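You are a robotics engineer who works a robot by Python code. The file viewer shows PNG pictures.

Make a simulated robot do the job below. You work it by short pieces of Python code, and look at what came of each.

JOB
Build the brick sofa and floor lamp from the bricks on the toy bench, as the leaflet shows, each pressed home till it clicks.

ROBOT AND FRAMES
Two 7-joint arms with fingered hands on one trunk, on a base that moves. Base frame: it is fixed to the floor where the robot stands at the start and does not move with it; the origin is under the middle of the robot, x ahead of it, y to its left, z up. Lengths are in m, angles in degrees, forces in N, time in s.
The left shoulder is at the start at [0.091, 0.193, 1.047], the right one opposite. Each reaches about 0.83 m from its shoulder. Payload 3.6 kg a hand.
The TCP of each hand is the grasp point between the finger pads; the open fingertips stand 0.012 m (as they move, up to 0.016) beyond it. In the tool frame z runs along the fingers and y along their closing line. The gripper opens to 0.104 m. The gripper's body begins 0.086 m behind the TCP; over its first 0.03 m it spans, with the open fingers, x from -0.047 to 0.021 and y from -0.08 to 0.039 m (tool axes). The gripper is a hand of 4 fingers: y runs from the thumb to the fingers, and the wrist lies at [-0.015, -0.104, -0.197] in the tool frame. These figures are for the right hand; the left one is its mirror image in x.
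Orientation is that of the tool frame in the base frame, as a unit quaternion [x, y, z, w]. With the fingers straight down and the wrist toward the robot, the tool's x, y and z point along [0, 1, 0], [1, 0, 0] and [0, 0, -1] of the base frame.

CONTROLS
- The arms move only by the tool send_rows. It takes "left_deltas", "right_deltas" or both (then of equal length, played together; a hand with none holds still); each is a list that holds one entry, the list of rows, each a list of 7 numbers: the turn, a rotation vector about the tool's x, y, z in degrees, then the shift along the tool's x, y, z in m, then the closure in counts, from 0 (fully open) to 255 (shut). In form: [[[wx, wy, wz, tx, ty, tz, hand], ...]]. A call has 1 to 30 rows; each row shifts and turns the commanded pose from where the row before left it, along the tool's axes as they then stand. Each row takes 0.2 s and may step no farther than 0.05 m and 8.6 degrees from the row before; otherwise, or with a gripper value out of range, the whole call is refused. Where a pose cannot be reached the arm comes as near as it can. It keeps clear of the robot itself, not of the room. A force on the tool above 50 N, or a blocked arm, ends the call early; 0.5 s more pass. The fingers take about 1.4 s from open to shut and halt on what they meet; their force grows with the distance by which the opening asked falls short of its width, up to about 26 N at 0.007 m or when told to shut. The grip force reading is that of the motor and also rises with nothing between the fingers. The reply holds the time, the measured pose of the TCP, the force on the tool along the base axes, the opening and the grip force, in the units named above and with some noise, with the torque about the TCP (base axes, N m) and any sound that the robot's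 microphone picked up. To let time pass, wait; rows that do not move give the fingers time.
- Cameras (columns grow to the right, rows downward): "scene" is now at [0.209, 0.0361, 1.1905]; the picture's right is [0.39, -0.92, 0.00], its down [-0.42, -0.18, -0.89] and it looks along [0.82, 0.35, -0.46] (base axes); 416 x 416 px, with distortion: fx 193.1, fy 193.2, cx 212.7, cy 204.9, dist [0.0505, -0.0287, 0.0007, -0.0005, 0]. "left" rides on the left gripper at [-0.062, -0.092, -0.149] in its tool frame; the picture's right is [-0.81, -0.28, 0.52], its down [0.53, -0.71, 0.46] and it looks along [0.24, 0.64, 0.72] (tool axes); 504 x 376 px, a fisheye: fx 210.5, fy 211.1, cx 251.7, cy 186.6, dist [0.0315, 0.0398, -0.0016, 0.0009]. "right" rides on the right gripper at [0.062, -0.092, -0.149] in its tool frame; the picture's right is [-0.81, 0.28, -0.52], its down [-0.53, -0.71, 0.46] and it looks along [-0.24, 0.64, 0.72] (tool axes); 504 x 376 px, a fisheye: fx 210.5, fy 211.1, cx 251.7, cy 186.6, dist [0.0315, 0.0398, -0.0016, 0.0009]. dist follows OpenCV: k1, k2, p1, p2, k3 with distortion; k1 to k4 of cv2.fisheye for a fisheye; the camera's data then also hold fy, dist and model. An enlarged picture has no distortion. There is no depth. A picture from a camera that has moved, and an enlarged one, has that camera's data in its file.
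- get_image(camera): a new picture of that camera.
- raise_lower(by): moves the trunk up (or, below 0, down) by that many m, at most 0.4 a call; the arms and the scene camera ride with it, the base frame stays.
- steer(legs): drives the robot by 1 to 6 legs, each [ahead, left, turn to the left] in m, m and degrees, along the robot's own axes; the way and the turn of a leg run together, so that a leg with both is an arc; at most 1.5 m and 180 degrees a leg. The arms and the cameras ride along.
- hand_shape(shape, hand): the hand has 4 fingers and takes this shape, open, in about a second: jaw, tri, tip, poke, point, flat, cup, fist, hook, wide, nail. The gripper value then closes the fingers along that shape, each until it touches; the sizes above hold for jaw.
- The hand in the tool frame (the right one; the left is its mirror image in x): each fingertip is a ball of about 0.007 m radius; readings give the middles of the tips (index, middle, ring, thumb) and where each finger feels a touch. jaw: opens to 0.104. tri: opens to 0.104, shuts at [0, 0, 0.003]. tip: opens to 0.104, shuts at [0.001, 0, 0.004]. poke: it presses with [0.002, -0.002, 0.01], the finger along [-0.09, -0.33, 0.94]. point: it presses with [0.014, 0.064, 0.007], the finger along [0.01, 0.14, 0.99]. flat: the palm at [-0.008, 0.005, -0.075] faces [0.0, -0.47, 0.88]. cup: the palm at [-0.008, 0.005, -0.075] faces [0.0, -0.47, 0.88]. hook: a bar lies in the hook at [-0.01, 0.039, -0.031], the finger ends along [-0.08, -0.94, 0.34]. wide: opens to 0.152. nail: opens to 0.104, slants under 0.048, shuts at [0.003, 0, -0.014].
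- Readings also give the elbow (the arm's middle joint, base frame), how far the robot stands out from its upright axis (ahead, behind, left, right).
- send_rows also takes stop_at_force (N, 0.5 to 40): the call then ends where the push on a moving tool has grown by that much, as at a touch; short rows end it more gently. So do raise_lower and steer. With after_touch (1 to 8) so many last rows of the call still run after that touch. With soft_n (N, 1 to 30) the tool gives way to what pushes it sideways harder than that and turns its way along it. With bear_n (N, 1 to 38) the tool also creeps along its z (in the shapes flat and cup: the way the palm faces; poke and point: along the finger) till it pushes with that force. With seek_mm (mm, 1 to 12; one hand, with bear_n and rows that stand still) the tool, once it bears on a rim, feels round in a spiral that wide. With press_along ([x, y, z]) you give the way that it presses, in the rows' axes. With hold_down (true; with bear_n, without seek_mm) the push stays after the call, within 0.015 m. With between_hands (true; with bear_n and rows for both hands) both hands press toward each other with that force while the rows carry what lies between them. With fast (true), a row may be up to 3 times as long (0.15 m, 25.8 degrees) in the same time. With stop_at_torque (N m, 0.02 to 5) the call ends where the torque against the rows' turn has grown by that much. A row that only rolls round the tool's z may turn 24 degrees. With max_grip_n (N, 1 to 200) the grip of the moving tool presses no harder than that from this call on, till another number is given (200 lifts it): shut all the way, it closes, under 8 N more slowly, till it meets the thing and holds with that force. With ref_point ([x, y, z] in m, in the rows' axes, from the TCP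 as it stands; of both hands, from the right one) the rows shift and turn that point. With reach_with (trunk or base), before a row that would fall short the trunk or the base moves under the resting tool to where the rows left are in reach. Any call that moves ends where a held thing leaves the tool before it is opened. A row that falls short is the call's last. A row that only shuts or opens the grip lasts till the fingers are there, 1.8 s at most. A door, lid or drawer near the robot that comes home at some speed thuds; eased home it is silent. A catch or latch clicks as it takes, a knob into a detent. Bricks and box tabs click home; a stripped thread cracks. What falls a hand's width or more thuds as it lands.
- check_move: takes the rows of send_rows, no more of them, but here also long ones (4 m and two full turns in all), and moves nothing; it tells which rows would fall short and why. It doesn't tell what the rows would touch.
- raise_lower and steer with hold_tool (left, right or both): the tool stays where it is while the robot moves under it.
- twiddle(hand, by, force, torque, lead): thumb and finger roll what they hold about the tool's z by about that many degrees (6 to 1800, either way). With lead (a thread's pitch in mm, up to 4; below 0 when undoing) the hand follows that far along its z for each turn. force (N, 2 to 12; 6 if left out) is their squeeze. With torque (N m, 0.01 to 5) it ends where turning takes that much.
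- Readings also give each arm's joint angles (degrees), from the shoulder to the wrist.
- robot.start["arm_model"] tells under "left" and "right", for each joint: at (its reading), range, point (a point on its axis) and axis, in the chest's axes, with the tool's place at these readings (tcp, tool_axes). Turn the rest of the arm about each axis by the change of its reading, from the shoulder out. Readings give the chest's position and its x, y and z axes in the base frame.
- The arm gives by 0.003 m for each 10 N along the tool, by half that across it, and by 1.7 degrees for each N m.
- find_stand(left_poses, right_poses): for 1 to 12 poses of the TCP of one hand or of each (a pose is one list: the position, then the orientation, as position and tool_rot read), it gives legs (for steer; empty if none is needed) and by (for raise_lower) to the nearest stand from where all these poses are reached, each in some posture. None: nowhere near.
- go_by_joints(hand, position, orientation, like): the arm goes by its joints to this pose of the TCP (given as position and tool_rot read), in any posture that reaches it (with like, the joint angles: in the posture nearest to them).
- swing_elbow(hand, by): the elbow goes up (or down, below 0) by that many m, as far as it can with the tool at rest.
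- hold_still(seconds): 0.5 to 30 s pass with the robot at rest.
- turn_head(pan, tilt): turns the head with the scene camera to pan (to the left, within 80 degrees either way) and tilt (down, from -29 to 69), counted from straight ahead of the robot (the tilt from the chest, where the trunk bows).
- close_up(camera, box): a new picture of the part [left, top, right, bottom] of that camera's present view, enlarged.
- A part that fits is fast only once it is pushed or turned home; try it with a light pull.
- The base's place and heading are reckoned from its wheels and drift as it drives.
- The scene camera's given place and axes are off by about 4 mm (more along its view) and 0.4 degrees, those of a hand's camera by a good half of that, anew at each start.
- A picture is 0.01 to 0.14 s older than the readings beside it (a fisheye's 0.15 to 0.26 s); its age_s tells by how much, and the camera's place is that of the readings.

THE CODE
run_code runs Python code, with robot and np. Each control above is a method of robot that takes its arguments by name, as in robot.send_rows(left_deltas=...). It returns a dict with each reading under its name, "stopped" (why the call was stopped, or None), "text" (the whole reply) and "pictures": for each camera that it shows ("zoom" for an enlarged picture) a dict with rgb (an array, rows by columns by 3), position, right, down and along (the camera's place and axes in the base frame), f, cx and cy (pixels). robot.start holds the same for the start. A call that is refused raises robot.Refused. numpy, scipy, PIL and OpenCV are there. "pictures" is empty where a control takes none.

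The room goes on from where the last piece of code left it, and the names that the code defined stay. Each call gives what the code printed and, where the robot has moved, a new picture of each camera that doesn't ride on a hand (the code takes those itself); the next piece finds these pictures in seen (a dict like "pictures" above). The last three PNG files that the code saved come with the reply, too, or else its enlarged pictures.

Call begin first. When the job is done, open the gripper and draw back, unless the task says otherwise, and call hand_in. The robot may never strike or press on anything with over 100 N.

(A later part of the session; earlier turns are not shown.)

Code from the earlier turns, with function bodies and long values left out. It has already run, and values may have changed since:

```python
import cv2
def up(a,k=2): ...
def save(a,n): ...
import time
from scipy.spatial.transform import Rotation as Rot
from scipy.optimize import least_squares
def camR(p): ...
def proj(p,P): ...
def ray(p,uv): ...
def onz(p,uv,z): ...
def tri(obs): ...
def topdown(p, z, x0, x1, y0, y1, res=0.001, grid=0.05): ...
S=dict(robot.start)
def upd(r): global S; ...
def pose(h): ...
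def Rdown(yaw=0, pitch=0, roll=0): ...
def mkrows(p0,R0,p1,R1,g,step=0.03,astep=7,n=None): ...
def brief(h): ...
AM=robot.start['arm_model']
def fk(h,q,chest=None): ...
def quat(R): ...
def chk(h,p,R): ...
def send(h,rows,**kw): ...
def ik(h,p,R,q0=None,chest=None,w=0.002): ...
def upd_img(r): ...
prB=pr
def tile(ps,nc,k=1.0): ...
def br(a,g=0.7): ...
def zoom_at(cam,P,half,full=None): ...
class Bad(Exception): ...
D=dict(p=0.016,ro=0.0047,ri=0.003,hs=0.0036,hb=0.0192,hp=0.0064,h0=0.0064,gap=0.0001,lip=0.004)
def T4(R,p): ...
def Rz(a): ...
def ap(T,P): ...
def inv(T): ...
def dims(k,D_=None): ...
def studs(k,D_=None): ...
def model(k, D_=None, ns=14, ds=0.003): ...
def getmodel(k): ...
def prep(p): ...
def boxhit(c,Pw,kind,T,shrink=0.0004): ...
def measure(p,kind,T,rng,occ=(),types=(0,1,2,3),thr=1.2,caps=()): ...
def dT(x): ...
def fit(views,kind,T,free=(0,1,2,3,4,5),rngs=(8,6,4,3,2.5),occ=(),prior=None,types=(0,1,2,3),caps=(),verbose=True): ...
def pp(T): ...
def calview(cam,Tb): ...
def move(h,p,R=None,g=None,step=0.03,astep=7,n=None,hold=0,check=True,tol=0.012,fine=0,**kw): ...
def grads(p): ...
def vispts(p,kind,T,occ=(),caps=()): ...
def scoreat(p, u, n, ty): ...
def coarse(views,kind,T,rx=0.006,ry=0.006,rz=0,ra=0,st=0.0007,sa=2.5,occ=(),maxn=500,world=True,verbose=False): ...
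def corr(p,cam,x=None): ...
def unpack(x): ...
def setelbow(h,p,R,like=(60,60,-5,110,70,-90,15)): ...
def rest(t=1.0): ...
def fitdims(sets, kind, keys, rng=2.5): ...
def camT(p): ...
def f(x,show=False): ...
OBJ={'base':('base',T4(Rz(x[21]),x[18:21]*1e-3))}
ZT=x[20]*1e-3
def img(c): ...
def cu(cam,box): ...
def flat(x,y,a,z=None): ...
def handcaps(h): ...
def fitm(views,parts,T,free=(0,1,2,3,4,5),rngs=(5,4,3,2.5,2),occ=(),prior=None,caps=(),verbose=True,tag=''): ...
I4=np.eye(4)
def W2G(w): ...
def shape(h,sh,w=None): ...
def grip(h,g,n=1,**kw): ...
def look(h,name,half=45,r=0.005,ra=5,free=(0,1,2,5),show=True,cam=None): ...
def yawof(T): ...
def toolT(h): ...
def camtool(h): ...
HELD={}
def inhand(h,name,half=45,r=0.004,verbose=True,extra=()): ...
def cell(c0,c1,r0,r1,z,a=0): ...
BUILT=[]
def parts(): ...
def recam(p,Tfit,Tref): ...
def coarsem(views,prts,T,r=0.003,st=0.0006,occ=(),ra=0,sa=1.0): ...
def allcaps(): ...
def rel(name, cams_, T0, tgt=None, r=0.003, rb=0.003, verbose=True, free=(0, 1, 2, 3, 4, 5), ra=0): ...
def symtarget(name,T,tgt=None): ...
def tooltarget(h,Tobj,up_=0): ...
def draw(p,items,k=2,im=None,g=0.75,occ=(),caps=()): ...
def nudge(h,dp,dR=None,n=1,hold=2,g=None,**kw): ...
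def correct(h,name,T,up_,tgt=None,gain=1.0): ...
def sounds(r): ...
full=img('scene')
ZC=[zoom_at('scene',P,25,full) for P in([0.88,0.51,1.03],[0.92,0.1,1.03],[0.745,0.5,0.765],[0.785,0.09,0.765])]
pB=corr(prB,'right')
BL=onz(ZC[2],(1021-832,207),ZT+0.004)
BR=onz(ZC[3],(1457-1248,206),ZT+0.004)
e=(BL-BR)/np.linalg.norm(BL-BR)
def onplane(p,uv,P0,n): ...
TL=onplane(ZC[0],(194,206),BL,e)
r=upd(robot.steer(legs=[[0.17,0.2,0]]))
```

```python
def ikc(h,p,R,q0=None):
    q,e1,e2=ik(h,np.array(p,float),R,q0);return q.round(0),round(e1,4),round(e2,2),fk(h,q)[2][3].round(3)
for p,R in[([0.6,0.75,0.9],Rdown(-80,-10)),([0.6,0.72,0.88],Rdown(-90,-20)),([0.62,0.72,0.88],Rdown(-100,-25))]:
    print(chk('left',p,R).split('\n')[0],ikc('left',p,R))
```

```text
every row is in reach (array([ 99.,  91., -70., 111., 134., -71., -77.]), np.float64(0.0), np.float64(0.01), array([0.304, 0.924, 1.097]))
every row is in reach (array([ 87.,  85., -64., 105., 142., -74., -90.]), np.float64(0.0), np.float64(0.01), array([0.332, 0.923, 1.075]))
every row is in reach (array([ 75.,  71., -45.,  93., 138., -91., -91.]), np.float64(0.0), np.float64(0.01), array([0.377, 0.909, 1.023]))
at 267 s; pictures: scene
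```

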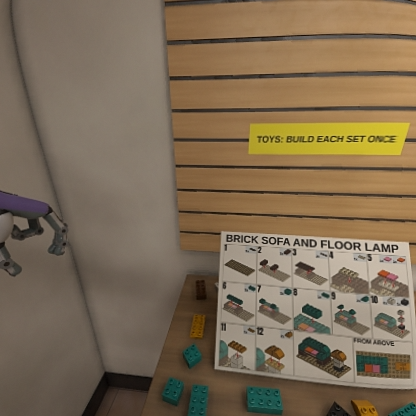

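```python
s5=img('scene')
for uv in[(109,391),(150,397),(92,414)]: print(onz(s5,uv,0))
move('left',[0.6,0.75,0.95],Rdown(-50,-5),step=0.02,astep=5)
move('left',[0.6,0.72,0.88],Rdown(-88,-20),step=0.02,astep=5);rest();print(S['left_joint angles'],S['left_elbow'],S['stands out'])
pl=img('left');im=br(up(pl['rgb'],2.5))
bx,by,bh=S['robot x, y, heading'];Tr=T4(Rz(bh),[bx,by,0])
for x_ in(-0.2,-0.1,0,0.1,0.2):
    for z_ in np.arange(0.4,1.21,0.1):
        u=proj(pl,ap(Tr,[x_,0.12,z_]))*2.5;cv2.circle(im,(int(u[0]),int(u[1])),4,(255,0,0) if x_==0 else ((0,255,0) if abs(z_-0.8)<.01 else (255,255,0)),-1)
save(im,'h.png')
```

```text
[0.9605 1.1031 0.    ]
[0.9845 0.8839 0.    ]
[0.8592 1.12   0.    ]
[97.1, 85.6, -75.8, 105.8, 143.5, -71.7, -90.6] [0.3279, 0.9224, 1.0808] [0.464, 0.278, 0.571, 0.56]
at 272 s; pictures: scene, h.png
```

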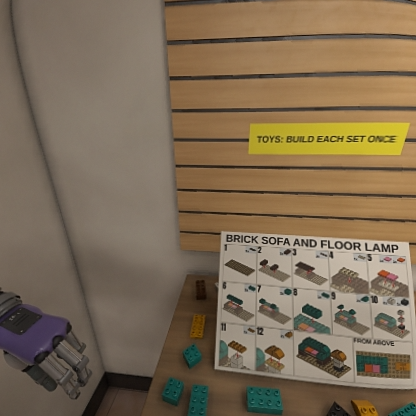

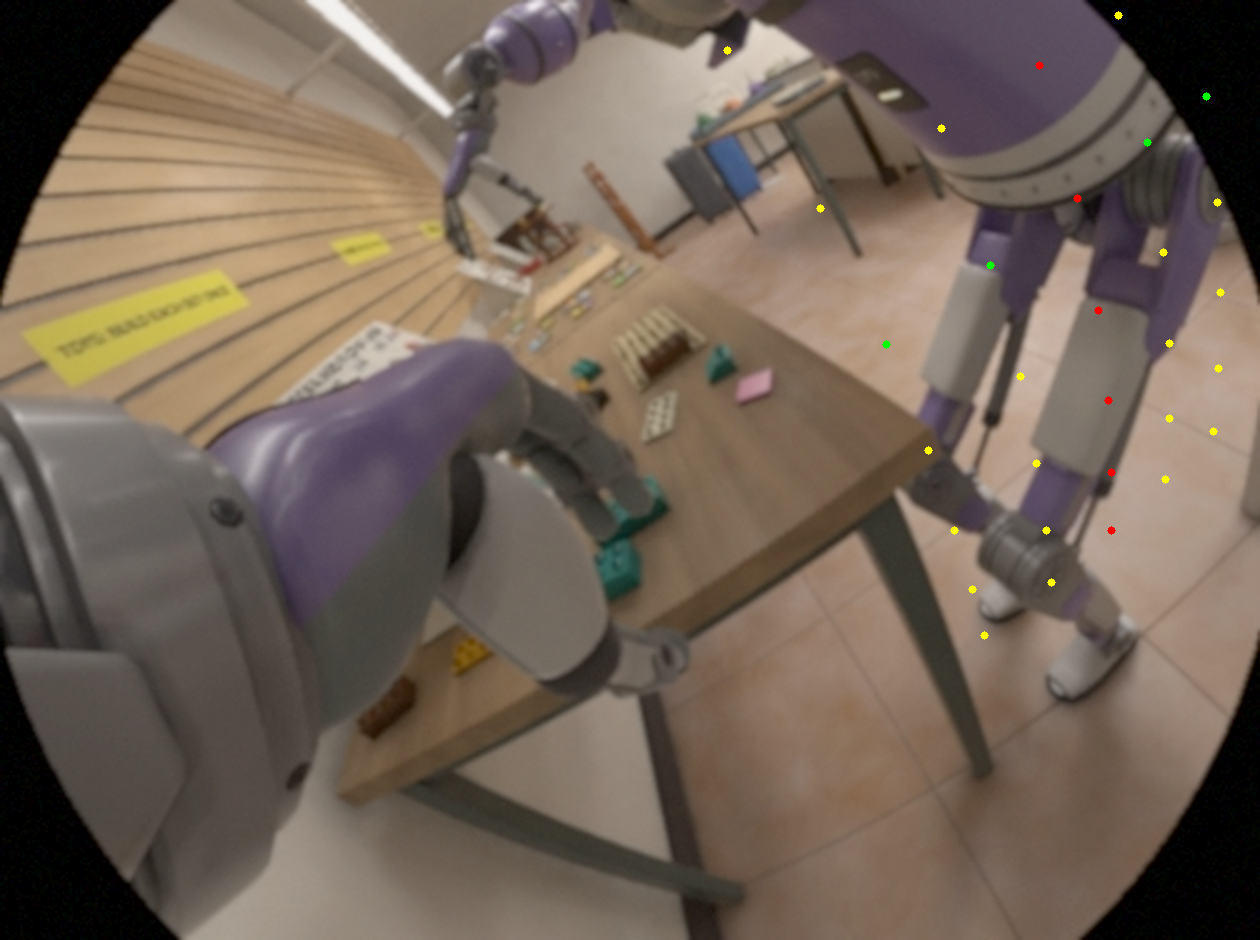

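```python
TLf=T4(Rz(5.7),[BR[0],BR[1],0])   # leaflet frame: u back, v left
def handsph(h,sh='tri',w=0.05):
    s=[];y=w/2+0.0075
    def seg(A,B,r0,r1,n):
        for t in np.linspace(0,1,n): s.append(list(np.array(A)*(1-t)+np.array(B)*t)+[r0*(1-t)+r1*t])
    seg([-.015,-.104,-.197],[-.013,-.062,-.128],.043,.040,3)
    for x_ in(0.003,-0.027): seg([x_,-.045,-.11],[x_,.02,-.068],.024,.018,4)
    seg([0,-.04,-.075],[0,-(0.4*y+0.03),-.04],.018,.014,3)
    seg([0,-(0.4*y+0.03),-.04],[0,-y-.008,-.012],.011,.0095,3);seg([0,-y-.008,-.012],[0,-y,.003],.0095,.008,2)
    xs={'tri':[.0085,-.009],'tip':[0.002],'nail':[0.002],'jaw':[.006,-.011,-.028],'wide':[.006,-.011,-.028]}[sh]
    for x_ in xs:
        ky=0.042+0.25*y;seg([x_,.025,-.065],[x_,ky,-.03],.012,.010,3);seg([x_,ky,-.03],[x_,y+.01,-.009],.01,.009,2);seg([x_,y+.01,-.009],[x_,y,.004],.009,.008,2)
    for x_ in([-.009,-.026] if sh in('tip','nail') else [-.026] if sh=='tri' else []): seg([x_,.03,-.038],[x_,0,-.04],.01,.01,3)
    s.append([.066,-.1,-.158,.026]);s=np.array(s)
    if h=='left': s[:,0]*=-1
    return s
def armsph(h,q,chest=None,hs=None):
    P,R,pts=fk(h,q,chest);s=[]
    for t in np.linspace(0.2,1,5): s.append(list(pts[1]*(1-t)+pts[3]*t)+[0.06])
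    for t,r in zip((0.2,0.4,0.55,0.7,0.85,1),(.05,.052,.058,.058,.048,.052)): s.append(list(pts[3]*(1-t)+pts[5]*t)+[r])
    hs=handsph(h,S[h+'_shape'],S[h+'_grip_width']) if hs is None else hs
    return np.vstack([s,np.c_[hs[:,:3]@R.T+P,hs[:,3]]])
def sdbox(q,lo,hi):
    d=np.maximum(lo-q,q-hi);return np.linalg.norm(np.maximum(d,0),axis=1)+np.minimum(d.max(1),0)
def envd(sp):
    q=ap(inv(TLf),sp[:,:3]);c,s_=np.cos(np.radians(30)),np.sin(np.radians(30));z=q[:,2]-0.762
    qb=np.c_[q[:,0]*s_+z*c,q[:,1],q[:,0]*c-z*s_]
    board=sdbox(qb,np.array([0,0,0]),np.array([0.302,0.421,0.006]))
    nb=np.array([0.16,0.047])/np.hypot(.16,.047)
    dw=np.c_[(q[:,0]-0.183)*nb[0]+z*nb[1],-qb[:,2],np.maximum(0.084-q[:,1],q[:,1]-0.337)]
    wedge=np.linalg.norm(np.maximum(dw,0),axis=1)+np.minimum(dw.max(1),0)
    wall=0.298-q[:,0];table=sdbox(q,np.array([-0.30,-1.5,0.68]),np.array([0.3,0.57,ZT]));lw=1.09-sp[:,1]
    return np.c_[board,wedge,wall,table,lw]-sp[:,3:4]
ENV=['board','wedge','wall','table','leftwall']
def clear(h,q=None,chest=None,hs=None):
    d=envd(armsph(h,S[h+'_joint angles'] if q is None else q,chest,hs));return {n:(int(round(d[:,i].min()*1000)),int(d[:,i].argmin())) for i,n in enumerate(ENV)}
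def drawsph(p,sp,k=2):
    im=br(up(p['rgb'],k))
    for s in sp:
        v=s[:3]-p['position'];
        if v@p['along']<0.05: continue
        a=np.cross(v,[0,0,1.]);a/=np.linalg.norm(a);b=np.cross(v,a);b/=np.linalg.norm(b);t=np.linspace(0,6.283,24)[:,None]
        cv2.polylines(im,[(proj(p,s[:3]+s[3]*(a*np.cos(t)+b*np.sin(t)))*k).astype(np.int32)],True,(255,255,0),1,cv2.LINE_AA)
    return im
move('left',[0.72,0.68,0.9],Rdown(-55,-15),step=0.02,astep=5);print(clear('left'))
for p,R in[([0.85,0.62,0.88],Rdown(-55,-15)),([0.88,0.62,0.88],Rdown(-50,-20))]:
    q=ik('left',np.array(p),R)[0];print(chk('left',p,R).split('\n')[0],q.round(),clear('left',q))
upd(robot.turn_head(pan=45,tilt=20));rest();s5=img('scene');save(drawsph(s5,armsph('left',S['left_joint angles']),3),'h.png')
```

```text
{'board': (149, 34), 'wedge': (225, 32), 'wall': (263, 21), 'table': (132, 29), 'leftwall': (113, 4)}
every row is in reach [110.  50. -81.  84. 114. -45. -42.] {'board': (56, 32), 'wedge': (136, 32), 'wall': (140, 21), 'table': (101, 29), 'leftwall': (174, 4)}
every row is in reach [108.  48. -79.  80. 115. -39. -43.] {'board': (70, 32), 'wedge': (139, 32), 'wall': (113, 44), 'table': (99, 29), 'leftwall': (181, 4)}
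at 277 s; pictures: scene, h.png
```

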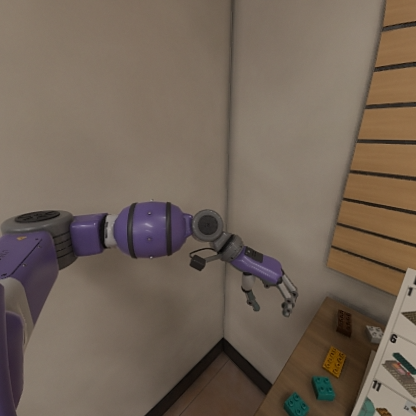

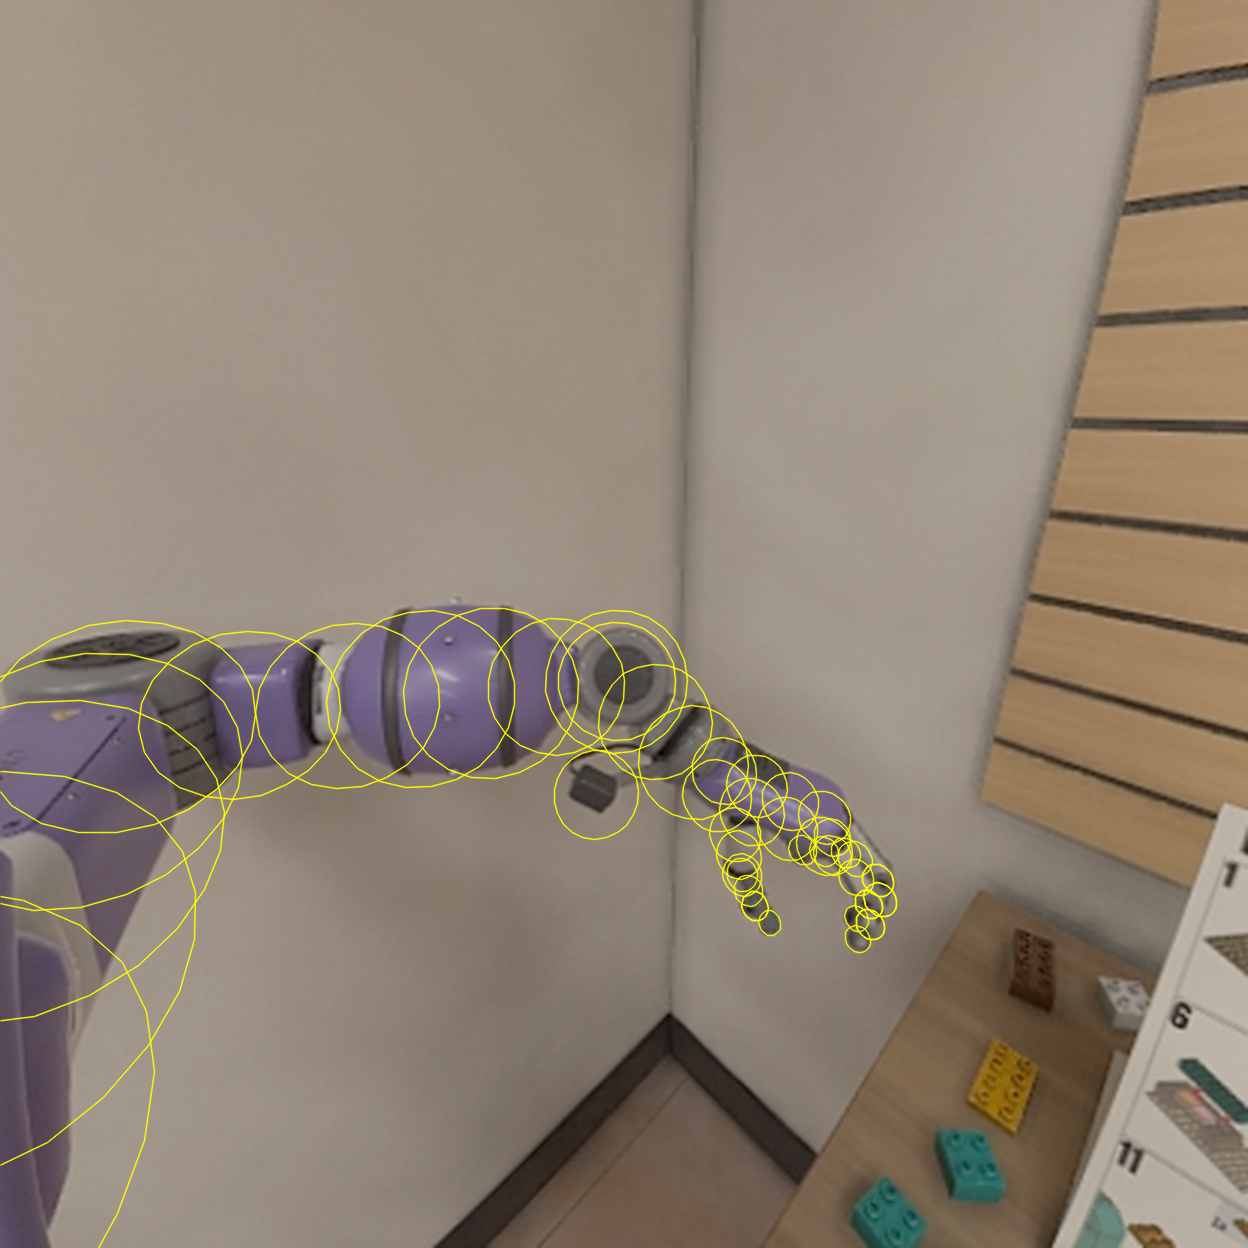

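```python
upd(robot.turn_head(pan=15,tilt=20))
move('left',[0.88,0.63,0.88],Rdown(-52,-20),step=0.012,astep=3);rest();print(S['left_joint angles'],clear('left'))
pl=img('left');v=zoom_at('left',[0.98,0.48,0.77],60,pl)
save(br(tile([pl,v],2,1.8)),'h.png');save(br(topdown(pl,ZT+0.015,0.75,1.1,0.15,0.7,0.0005)),'t.png')
```

```text
[106.4, 48.1, -76.8, 77.7, 118.3, -43.1, -48.2] {'board': (80, 32), 'wedge': (150, 32), 'wall': (113, 44), 'table': (97, 29), 'leftwall': (180, 4)}
at 283 s; pictures: scene, h.png, t.png
```

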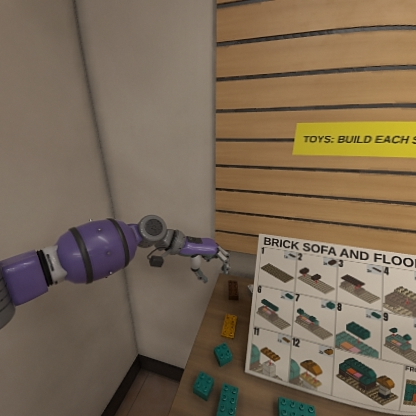

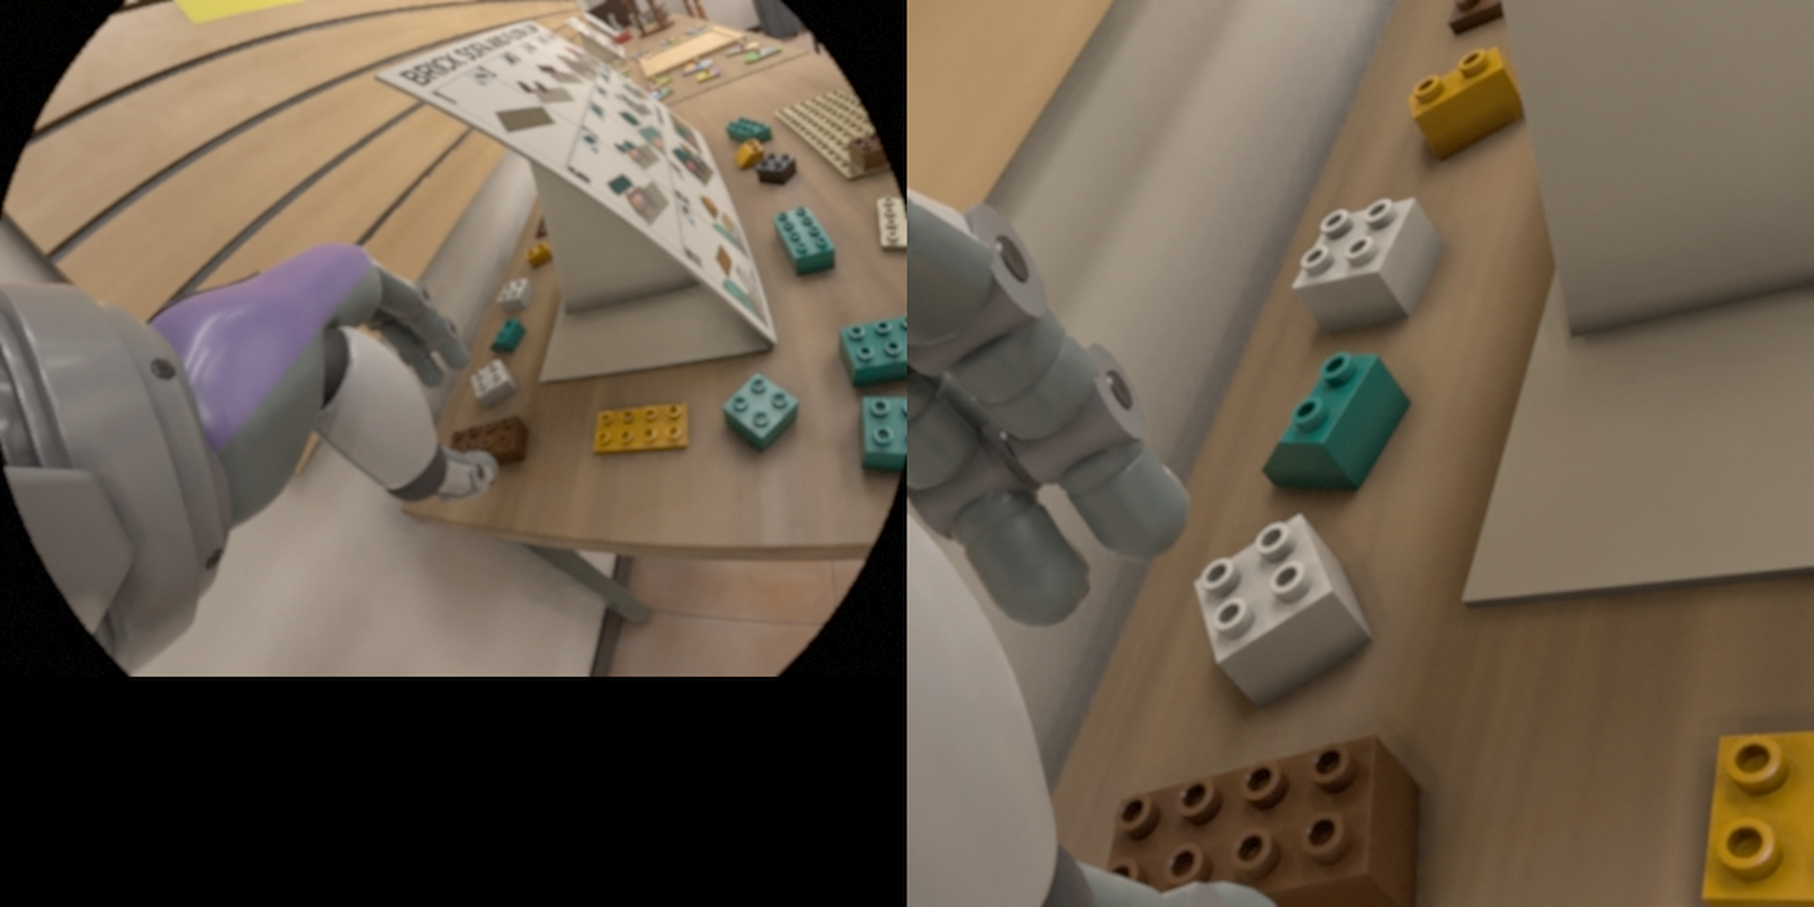

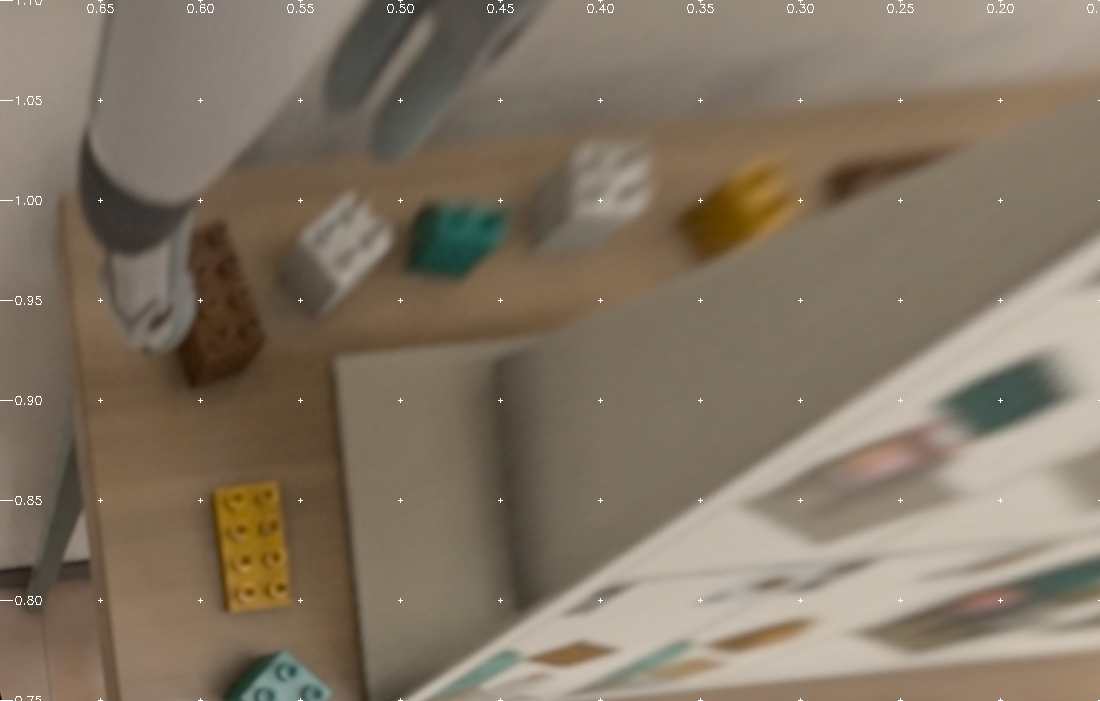

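```python
def aim(P):
    c=np.array(S['chest position']);A=np.array(S['chest axes']).T;d=np.array(P)-(c+A@[0.04,0,0.19]);hd=np.radians(S['robot x, y, heading'][2])
    pan=np.degrees(np.arctan2(d[1],d[0])-hd);tilt=np.degrees(np.arctan2(-d[2],np.hypot(d[0],d[1])))
    cam=img('scene');cur=np.degrees(np.arcsin(-cam['along'][2]));off=cur-S['head pan, tilt'][1]
    upd(robot.turn_head(pan=float(np.clip(pan,-79,79)),tilt=float(np.clip(tilt-off,-28,68))));rest(0.6)
def seebase(r=0.004,ra=1,cam='scene',verbose=True):
    Tb=OBJ['base'][1];full=img(cam);d=np.linalg.norm(full['position']-Tb[:3,3])
    v=zoom_at(cam,Tb[:3,3]+[0,0,0.01],full['f']*0.145/d,full)
    T=coarsem([v],parts(),Tb,r,st=0.001,ra=ra,sa=0.7);T=fitm([v],parts(),T,free=(0,1,2,5),caps=allcaps(),verbose=False,rngs=(3,2.5,2))
    vs=[zoom_at(cam,ap(T,[x_,0,0.01]),full['f']*0.08/d,full) for x_ in(-0.055,0.055)]
    T=fitm(vs,parts(),T,free=(0,1,2,5),caps=allcaps(),verbose=verbose,tag='base',rngs=(4,3,2));save(draw(v,[(k,T@Tl) for k,Tl in parts()],1.6),'base.png');return T
def level(T): return T4(Rz(yawof(T)),T[:3,3])
def reloc(r=0.012,ra=2.1):
    global TLf
    OBJ['base']=('base',level(OBJ['base'][1]));aim(OBJ['base'][1][:3,3]);T=seebase(r,ra);print('base z',T[2,3]);T[2,3]=ZT;To=OBJ['base'][1].copy();To[2,3]=ZT;M=T@inv(To)
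    print('shift',((T[:3,3]-To[:3,3])*1e3).round(1),'yaw %.2f'%yawof(M))
    for n in OBJ: OBJ[n]=(OBJ[n][0],M@OBJ[n][1])
    OBJ['base']=('base',T);TLf=M@TLf
reloc()
def fromstuds(p,k,uvs,loc):
    z=ZT+dims(k)[2]+D['hs'];W=np.array([onz(p,u,z)[:2] for u in uvs]);L=np.array(loc)*0.008
    a=L-L.mean(0);b=W-W.mean(0);th=np.arctan2((a[:,0]*b[:,1]-a[:,1]*b[:,0]).sum(),(a*b).sum());c=W.mean(0)-(Rz(np.degrees(th))[:2,:2]@L.mean(0));return flat(c[0],c[1],np.degrees(th))
U=lambda x,y:((x-907)/1.8,y/1.8)
OBJ['whiteA']=('b22',fromstuds(v,'b22',[U(1274,541),U(1287,581)],[(1,-1),(-1,-1)]))
for n,k,uv,loc in[('whiteA','b22',[U(1274,541),U(1287,581),U(1220,576),U(1233,616)],[(1,-1),(-1,-1),(1,1),(-1,1)]),
 ('whiteB','b22',[U(1380,212),U(1360,249),U(1337,222),U(1316,258)],[(-1,-1),(-1,1),(1,-1),(1,1)]),
 ('tslopeB','slope',[U(1337,368),U(1309,412)],[(-1,-1),(-1,1)]),('yslopeB','slope',[U(1474,62),U(1428,88)],[(-1,-1),(-1,1)]),
 ('brownB','b24',[U(1331,767),U(1322,834),U(1137,814)],[(-3,-1),(-3,1),(3,-1)])]:
    OBJ[n]=(k,fromstuds(v,k,uv,loc))
ims=[];full=img('left')
for n in['brownB','whiteA','tslopeB','whiteB','yslopeB','yplate']:
    k,T=OBJ[n];w=zoom_at('left',T[:3,3]+[0,0,0.01],32,full);T=coarse([w],k,T,0.004,0.004,0,10,st=0.0008);T=fitm([w],[(k,I4)],T,free=(0,1,5),caps=handcaps('left'),tag=n);print(n,pp(OBJ[n][1]),'->',pp(T),ap(inv(TLf),T[:3,3]));OBJ[n]=(k,T);ims.append(draw(w,[(k,T)],1))
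save(tile(ims,3),'h.png')
```

```text
base n [1435, 1384] med 0.13 inl 0.99 dx [ 0.07  0.14 -0.52 -0.02]
base z 0.7591154839556392
shift [-3.  -3.8  0. ] yaw 0.03
  brownB n [212] med 0.42 inl 0.98 dx [ 0.03 -0.26  0.15]
brownB p [948.6 595.6 759.9] yaw 19.19 tilt [0. 0.] -> p [949.8 594.9 759.9] yaw 19.35 tilt [0. 0.] [0.2157 0.4902 0.7599]
  whiteA n [155] med 0.37 inl 0.99 dx [-0.39 -0.41 -0.03]
whiteA p [972.8 532.7 759.9] yaw -49.40 tilt [ 0. -0.] -> p [974.4 531.5 759.9] yaw -49.43 tilt [0. 0.] [0.234  0.4247 0.7599]
  tslopeB n [104] med 0.46 inl 0.91 dx [-0.38  0.18 -0.28]
tslopeB p [988.4 469.5 759.9] yaw -7.82 tilt [ 0. -0.] -> p [990.2 467.9 759.9] yaw -8.10 tilt [0. 0.] [0.2433 0.3598 0.7599]
  whiteB n [149] med 0.42 inl 0.94 dx [-0.36 -0.23 -1.46]
whiteB p [1001.3  404.8  759.9] yaw -1.42 tilt [ 0. -0.] -> p [1003.3  402.9  759.9] yaw -0.38 tilt [0. 0.] [0.2498 0.2939 0.7599]
  yslopeB n [88] med 0.31 inl 0.93 dx [-0.81 -0.16  0.37]
yslopeB p [996.7 324.5 759.9] yaw -63.07 tilt [ 0. -0.] -> p [998.7 321.9 759.9] yaw -62.70 tilt [0. 0.] [0.2372 0.2138 0.7599]
  yplate n [267] med 0.22 inl 0.95 dx [ 0.1  -0.02  0.05]
yplate p [830.7 567.3 759.9] yaw 7.32 tilt [0. 0.] -> p [829.8 568.8 759.9] yaw 7.37 tilt [0. 0.] [0.0937 0.4763 0.7599]
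at 285 s; pictures: scene, base.png, h.png
```

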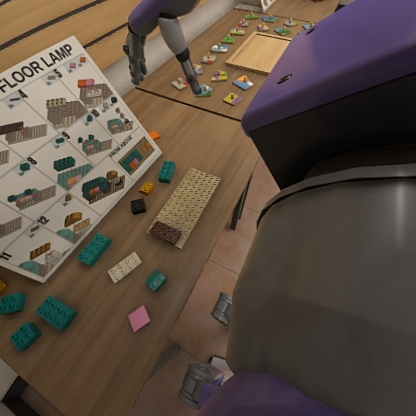

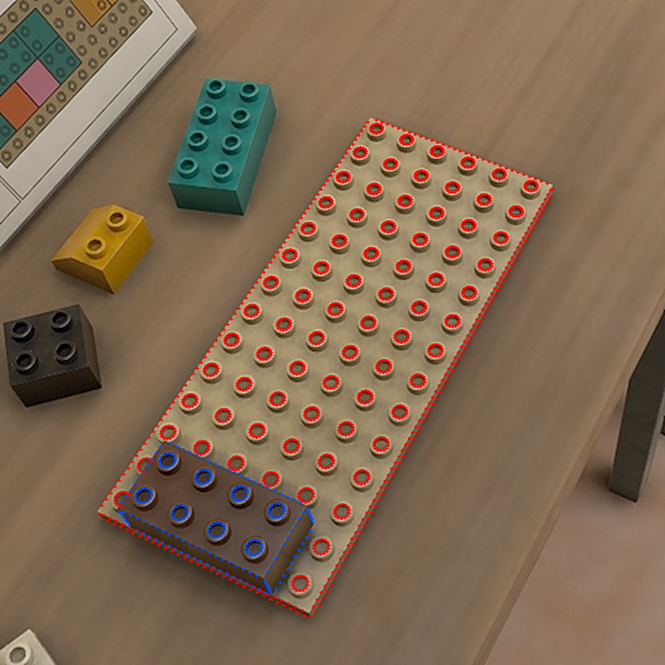

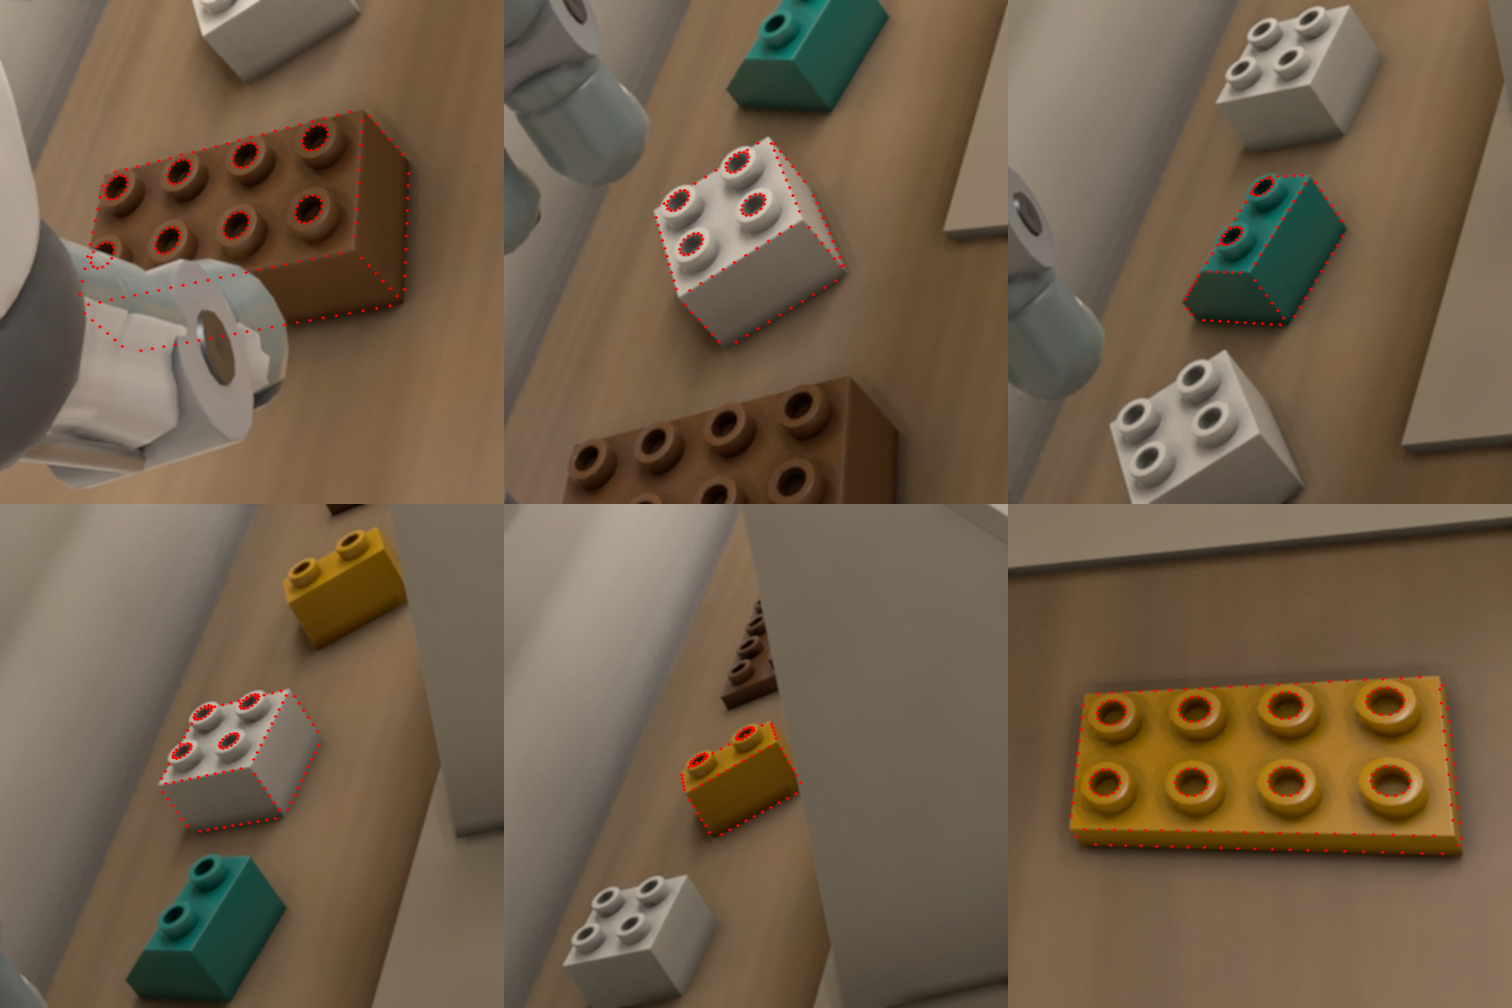

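```python
print('panel corner',ap(inv(TLf),tri([(s5,(981/3,799/3)),(ZC[0],(30,380))])[0]),tri([(s5,(981/3,799/3)),(pl,(297/1.8,472/1.8))]))
print(ap(inv(TLf),tri([(s5,(981/3,799/3)),(pl,(297/1.8,472/1.8))])[0]))
print('table back',[ap(inv(TLf),onz(pl,np.array(u)/1.8,ZT)) for u in[(405,508),(535,210)]],[ap(inv(TLf),onz(pB,np.array(u)/2,ZT)) for u in[(570,607),(470,350)]])
print('robot',ap(inv(TLf),list(S['robot x, y, heading'][:2])+[0]))
def chestat(u,v,hd,z=1.108):
    off=np.interp(z,[1.058,1.108,1.255],[0.074,0.066,0.027]);pt=np.interp(z,[1.058,1.108,1.255],[35.5,32.7,19.8]);Tr=TLf@T4(Rz(hd),[u,v,0])
    return ap(Tr,[off,0,z]),Tr[:3,:3]@Rot.from_euler('y',pt,degrees=True).as_matrix()
def brickd(sp,names):
    o=np.full(len(sp),1.0)
    for n in names:
        k,T=OBJ[n];a,b,h=dims(k);o=np.minimum(o,sdbox(ap(inv(T),sp[:,:3]),np.array([-a,-b,0]),np.array([a,b,h+(0.004 if k!='tile' else 0)]))-sp[:,3])
    return o
def plan(h,name,ya,others,sh='tri',w=0.046,zg=0.0155,base=None,box=None,z=1.108,maxp=12,maxy=6,maxr=40,tries=4,off=(0,0)):
    k,T=OBJ[name];P=ap(T,[off[0],off[1],zg]);hs=handsph(h,sh,w);m=AM[h];lo=np.array([a for a,b in m['range']])+8;hi=np.array([b for a,b in m['range']])-8;lo[3]=25;lo[5]=-100
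    box=box or [(base[i]-1e-4,base[i]+1e-4) for i in range(3)]
    lb=np.r_[lo,-maxy,-maxp,-maxr,[b[0] for b in box]];ub=np.r_[hi,maxy,maxp,maxr,[b[1] for b in box]];best=None;rg=np.random.default_rng(1)
    def f(x):
        ch=chestat(*x[10:13],z);Pq,Rq,_=fk(h,x[:7],ch);R=Rdown(ya+x[7],x[8],x[9]);sp=armsph(h,x[:7],ch,hs);d=envd(sp)
        mg=np.where(np.arange(len(sp))<14,0.06,0.035)
        return np.r_[(Pq-P)*1000,np.degrees(Rot.from_matrix(R.T@Rq).as_rotvec())*3,(np.maximum(mg[:,None]-d[:,[0,1,2,4]],0)*60).ravel(),np.maximum(np.where(sp[:,3]>0.0085,0.008,0.002)-d[:,3],0)*200,np.maximum(0.006-brickd(sp,others),0)*200,x[7]*.1,x[8]*.08,x[9]*.025,(x[3]-70)*0.004]
    for t in range(tries):
        x0=np.clip(np.r_[np.array([100,45,-50,60,100,-60,-40])+rg.normal(0,20,7)*(t>0),0,0,0,(lb[10:]+ub[10:])/2],lb+1e-6,ub-1e-6)
        s=least_squares(f,x0,bounds=(lb,ub),x_scale=np.r_[np.ones(10)*10,0.05,0.05,10],max_nfev=60)
        if best is None or s.cost<best.cost: best=s
    x=best.x;ch=chestat(*x[10:13],z);sp=armsph(h,x[:7],ch,hs)
    print(name,h,'ya',round(ya),'cost %.1f err %.1f'%(best.cost,np.linalg.norm(best.fun[:3])),'q',x[:7].round(),'ypr',x[7:10].round(),'base',x[10:].round(3),clear(h,x[:7],ch,hs),'bricks',round(brickd(sp,others).min()*1e3))
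    return x
t0=time.time();BX=[(-0.6,-0.385),(0.02,0.24),(-25,25)]
plan('left','brownB',-70.7,['whiteA'],base=(-0.49,0.37,1.5),tries=2)
plan('left','brownB',-70.7,['whiteA'],box=BX,tries=2)
plan('left','whiteA',-49.4,['tslopeB'],box=BX,tries=2)
plan('left','tslopeB',-98,['whiteB'],box=BX,tries=2)
plan('left','tslopeB',-8,['whiteB'],box=BX,tries=2)
plan('left','whiteB',-90,['yslopeB'],box=BX,tries=2)
plan('left','whiteB',0,['yslopeB'],box=BX,tries=2)
print(time.time()-t0)
```

```text
panel corner [0.2925 0.5741 0.8668] (array([1.0236, 0.6884, 0.8627]), [array([-0.0394, -0.2267]), array([0.4912, 0.0437])])
[0.2985 0.5759 0.8627]
table back [array([0.2888, 0.5531, 0.7599]), array([0.291 , 0.0407, 0.7599])] [array([ 0.3123, -0.2433,  0.7599]), array([0.303 , 0.0268, 0.7599])]
robot [-0.4915  0.3761 -0.    ]
brownB left ya -71 cost 0.3 err 0.1 q [ 95.  23. -56.  50.  90. -54. -77.] ypr [-1. -7. 20.] base [-0.49  0.37  1.5 ] {'board': (110, 16), 'wedge': (100, 32), 'wall': (56, 44), 'table': (1, 29), 'leftwall': (293, 4)} bricks 5
brownB left ya -71 cost 0.3 err 0.1 q [ 81.  53. -47.  67. 105. -60. -88.] ypr [-1. -7. 20.] base [-0.414  0.19  -1.547] {'board': (111, 16), 'wedge': (100, 32), 'wall': (56, 44), 'table': (1, 29), 'leftwall': (340, 10)} bricks 5
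whiteA left ya -49 cost 1.2 err 0.3 q [ 82.  49. -47.  66.  96. -49. -62.] ypr [ -3. -11.  12.] base [-0.444  0.177 -4.612] {'board': (33, 47), 'wedge': (75, 31), 'wall': (28, 44), 'table': (-1, 29), 'leftwall': (394, 4)} bricks 4
tslopeB left ya -98 cost 1.1 err 0.1 q [  87.   61.  -68.   82.  123.  -43. -101.] ypr [ 4. -9. 28.] base [ -0.391   0.24  -13.036] {'board': (55, 10), 'wedge': (29, 30), 'wall': (39, 46), 'table': (0, 29), 'leftwall': (324, 4)} bricks 7
tslopeB left ya -8 cost 24.4 err 1.3 q [ 86.  45. -66.  69. 113. -24.  -6.] ypr [  6. -12. -40.] base [-0.439  0.229 -3.667] {'board': (-4, 47), 'wedge': (31, 29), 'wall': (-2, 39), 'table': (-1, 29), 'leftwall': (354, 4)} bricks 31
whiteB left ya -90 cost 11.4 err 0.4 q [  83.   67.  -67.   88.  127.  -35. -101.] ypr [ -6. -12.  29.] base [ -0.385   0.24  -20.792] {'board': (17, 8), 'wedge': (30, 15), 'wall': (33, 46), 'table': (-1, 29), 'leftwall': (343, 4)} bricks 18
whiteB left ya 0 cost 52.7 err 1.4 q [ 82.  64. -74.  93.  84.  -9.  31.] ypr [ -6. -12. -40.] base [ -0.385   0.24  -15.349] {'board': (4, 47), 'wedge': (9, 47), 'wall': (-10, 39), 'table': (-1, 29), 'leftwall': (325, 4)} bricks 46
13.685285806655884
at 285 s; pictures: none, as the robot has not moved
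```

```python
from scipy.spatial.transform import Slerp
def minclear(h,q=None):
    d=envd(armsph(h,S[h+'_joint angles'] if q is None else q));d=d[:,[0,1,2,4]];i=np.unravel_index(d.argmin(),d.shape);return d.min(),['board','wedge','wall','leftwall'][i[1]],int(i[0])
def smove(h,p,R=None,chunk=0.03,achunk=10,mc=0.008,F=6,g=None,verbose=False,fine=1):
    p=np.array(p,float);p0,R0=pose(h);R=R0 if R is None else R
    n=max(1,int(np.ceil(np.linalg.norm(p-p0)/chunk)),int(np.ceil(np.degrees(Rot.from_matrix(R0.T@R).magnitude())/achunk)));sl=Slerp([0,1],Rot.from_matrix([R0,R]));lowest=1
    for i in range(1,n+1):
        pi=p0+(p-p0)*i/n;Ri=sl(i/n).as_matrix();q,e1,e2=ik(h,pi,Ri);c=minclear(h,q)
        if c[0]<mc and c[0]<minclear(h)[0]: raise Bad('predicted clearance %s at chunk %d/%d'%(c,i,n))
        r=move(h,pi,Ri,g=g,step=0.006,astep=2,stop_at_force=F);c=minclear(h);lowest=min(lowest,c[0])
        if verbose: print('  ',np.round(S[h+'_joint angles']),c,((pose(h)[0]-pi)*1e3).round(1))
        if r['stopped']: raise Bad(r['stopped']+str(S[h+'_contact_force'])+str(pose(h)[0]))
        if np.linalg.norm(pose(h)[0]-pi)>0.008: raise Bad('off by %s'%(pose(h)[0]-pi))
    if fine and np.linalg.norm(pose(h)[0]-p)>0.0015: move(h,p,R,stop_at_force=F)
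    print('smove ok; least clearance %.0f mm'%(lowest*1e3),np.round(S[h+'_joint angles']))
plan('left','whiteA',-49.4,['tslopeB'],base=(-0.49,0.376,1.5),tries=2)
aim([0.9,0.58,0.8])
T=OBJ['brownB'][1];R=Rdown(yawof(T)-90,-4,15)
smove('left',ap(T,[0,0,0.06]),R,verbose=True);rest()
v=look('left','brownB',55)
```

```text
whiteA left ya -49 cost 1.2 err 0.3 q [ 96.  15. -59.  48.  78. -43. -46.] ypr [ -3. -11.  12.] base [-0.49   0.376  1.5  ] {'board': (33, 47), 'wedge': (75, 31), 'wall': (28, 44), 'table': (-1, 29), 'leftwall': (329, 4)} bricks 4
   [109.  43. -80.  72. 117. -44. -53.] (np.float64(0.08415156846615462), 'board', 31) [-0.7 -0.1 -0.4]
   [109.  37. -80.  64. 115. -48. -60.] (np.float64(0.07873523452002569), 'wall', 44) [ 0.3  0.  -2.4]
   [110.  31. -81.  57. 112. -50. -64.] (np.float64(0.06390487491349313), 'wall', 44) [2.4 0.5 2.4]
   [110.  24. -82.  49. 110. -52. -71.] (np.float64(0.05276862794617427), 'wall', 44) [-1.3 -0.8  0.7]
smove ok; least clearance 53 mm [110.  24. -81.  47. 111. -52. -71.]
coarse 0.64 0.0 [-0.8 -0.8 -0. ]
  brownB n [234] med 0.43 inl 0.96 dx [ 0.36 -0.45 -0.51 -0.01]
brownB p [949.8 593.5 759.4] yaw 19.33 tilt [0. 0.]
at 295 s; pictures: scene, look.png
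```

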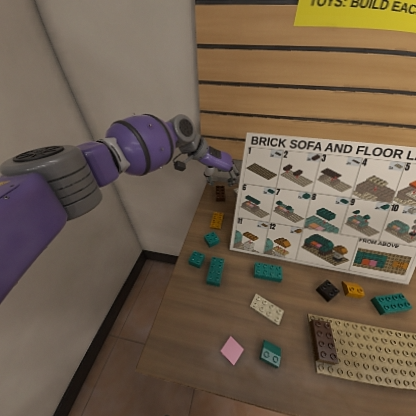

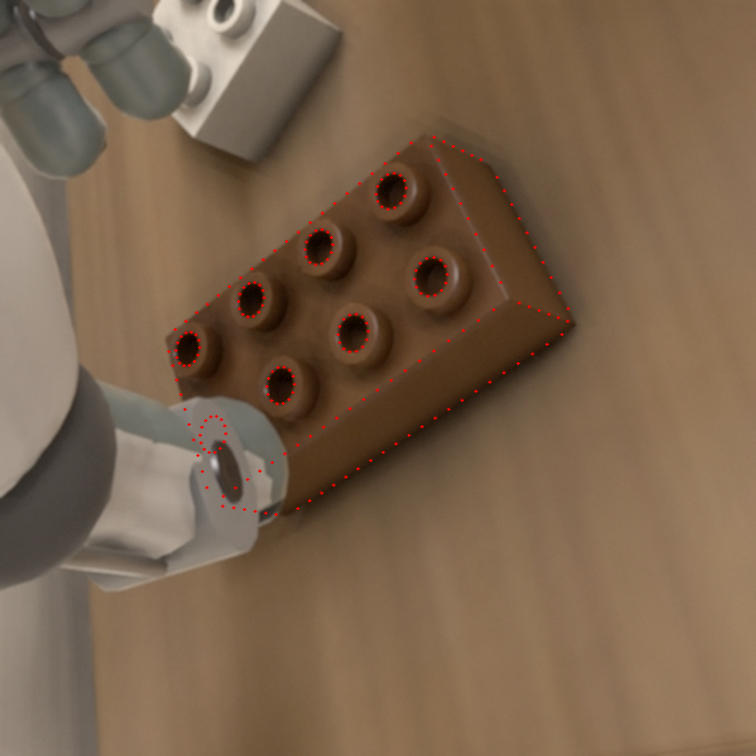

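```python
def grasp(h,name,P,R,gn=12,lift=0.02,half=50,F=4):
    k,T=OBJ[name];p0=pose(h)[0]
    smove(h,np.array(P)+[0,0,0.02],R,F=F)
    r=move(h,P,R,step=0.004,stop_at_force=F)
    if r['stopped']: raise Bad('touch on the way down at %s, F %s'%((pose(h)[0]-P).round(4),S[h+'_contact_force']))
    HELD[h]=(name,inv(toolT(h))@T);print('at grasp, error mm',((pose(h)[0]-P)*1e3).round(1))
    r=grip(h,255,max_grip_n=gn);rest(0.5);print('width',S[h+'_grip_width'],'force',S[h+'_grasp_force'],S.get(h+'_touch'),S[h+'_mean force'],sounds(r))
    r=nudge(h,[0,0,lift],n=max(2,int(lift/0.005)),hold=0);rest(0.8);print('lifted: width',S[h+'_grip_width'],S[h+'_mean force'],sounds(r))
    return inhand(h,name,half)
T=OBJ['brownB'][1];T[2,3]=ZT
v=grasp('left','brownB',ap(T,[-0.003,0.001,0.0165]),Rdown(yawof(T)-90,-4,15),lift=0.035,half=55)
```

```text
smove ok; least clearance 56 mm [108.  24. -81.  48. 110. -51. -73.]
at grasp, error mm [-0.3 -1.6  2.8]
width 0.028 force 11.7 [[-0.0093, 0.0157, 0.0026], [0.0089, 0.0161, 0.0026], None, [-0.0005, -0.0162, 0.0027]] [-0.21, -0.14, 0.25] ['stops so far: 1']
lifted: width 0.028 [-0.11, -0.12, 0.08] ['stops so far: 1']
coarse 0.38 2.5 [ 0.8 -2.4 -0.8]
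  brownB n [135] med 0.26 inl 0.87 dx [-0.96  0.77  1.28  0.32  0.48 -1.07]
brownB p [951.4 594.  792.7] yaw 20.76 tilt [ 0.56 -0.12] in tool [-1.3 -0.1 19.1]
at 302 s; pictures: scene, look.png
```

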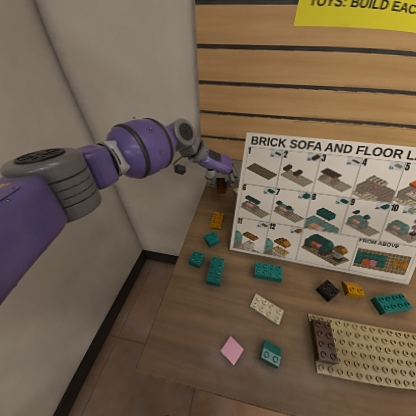

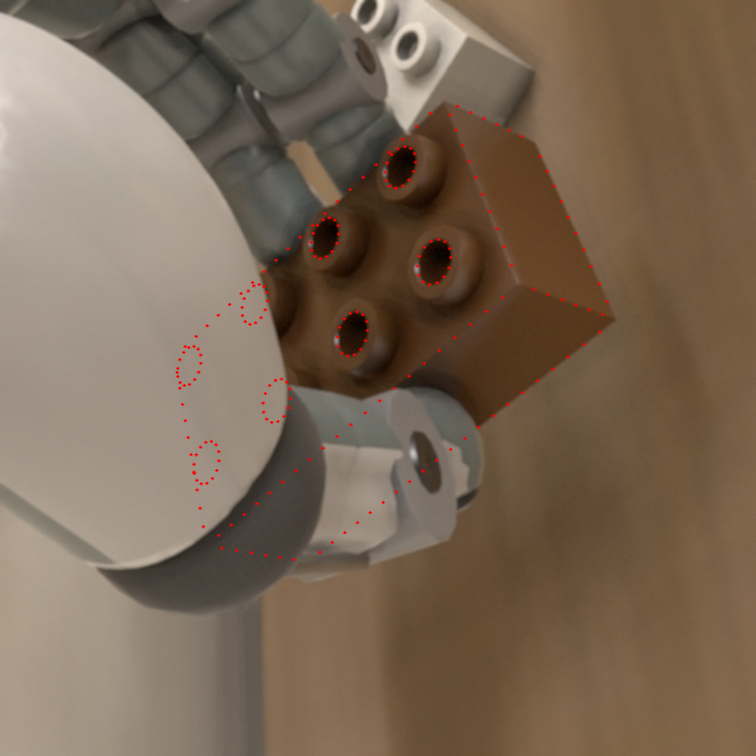

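```python
def putdown(h,x,y,a,w=0.046,upto=0.05,via=None,half=50,safe=True):
    name=HELD[h][0];Tt=flat(x,y,a);p,R=tooltarget(h,Tt,0.05)
    if via is not None:
        for pv in via: smove(h,pv,R,chunk=0.05,achunk=15,fine=0)
    smove(h,p,R,chunk=0.05,achunk=15,fine=0);move(h,p-[0,0,0.04],R,step=0.005,stop_at_force=3)
    r=nudge(h,[0,0,-0.016],n=12,hold=0,stop_at_force=2.5);print('touch',bool(r['stopped']),'at dz %.1f'%((pose(h)[0][2]-p[2]+0.05)*1e3),S[h+'_contact_force'])
    if not r['stopped']: raise Bad('no touch')
    T=toolT(h)@HELD[h][1];OBJ[name]=(OBJ[name][0],flat(T[0,3],T[1,3],yawof(T)))
    r=grip(h,W2G(w) if S[h+'_shape']!='wide' else int(255*(1-w/0.152)));rest(0.5);print(sounds(r));HELD.pop(h)
    nudge(h,[0,0,upto],n=int(upto/0.006),hold=0);rest(0.8);return look(h,name,half)
smove('left',pose('left')[0]+[-0.06,0.01,0.03],chunk=0.04,fine=0)
v=putdown('left',0.585,0.545,15,via=[[0.72,0.58,0.85]]);print(S['left_elbow'])
```

```text
smove ok; least clearance 57 mm [112.  40. -86.  76. 106. -47. -56.]
smove ok; least clearance 23 mm [115.  62. -92. 120.  90. -41. -35.]
Traceback (most recent call last):
  File "code59", line 13, in <module>
    v=putdown('left',0.585,0.545,15,via=[[0.72,0.58,0.85]]);print(S['left_elbow'])
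  File "code59", line 6, in putdown
    smove(h,p,R,chunk=0.05,achunk=15,fine=0);move(h,p-[0,0,0.04],R,step=0.005,stop_at_force=3)
    ~~~~~^^^^^^^^^^^^^^^^^^^^^^^^^^^^^^^^^^^
  File "code57", line 11, in smove
    r=move(h,pi,Ri,g=g,step=0.006,astep=2,stop_at_force=F);c=minclear(h);lowest=min(lowest,c[0])
  File "code27", line 7, in move
    if not t.startswith('every row'): raise Bad(t)
                                      ^^^^^^^^^^^^
Bad: left hand would fall short: row 6, 7, 8, 9 (row 6: joint 4 at its end (1 is at the shoulder); short by 0.008 m and 0.0 degrees; the last pose is in reach with the trunk moved by 0.05 m; with reach_with the robot looks for a place from which the rows are in reach)
left fingertips at the last pose, as now bent (base frame): [[0.578, 0.521, 0.823], [0.595, 0.525, 0.829], [0.585, 0.553, 0.898], [0.577, 0.564, 0.823]]
at 319 s; pictures: scene
```

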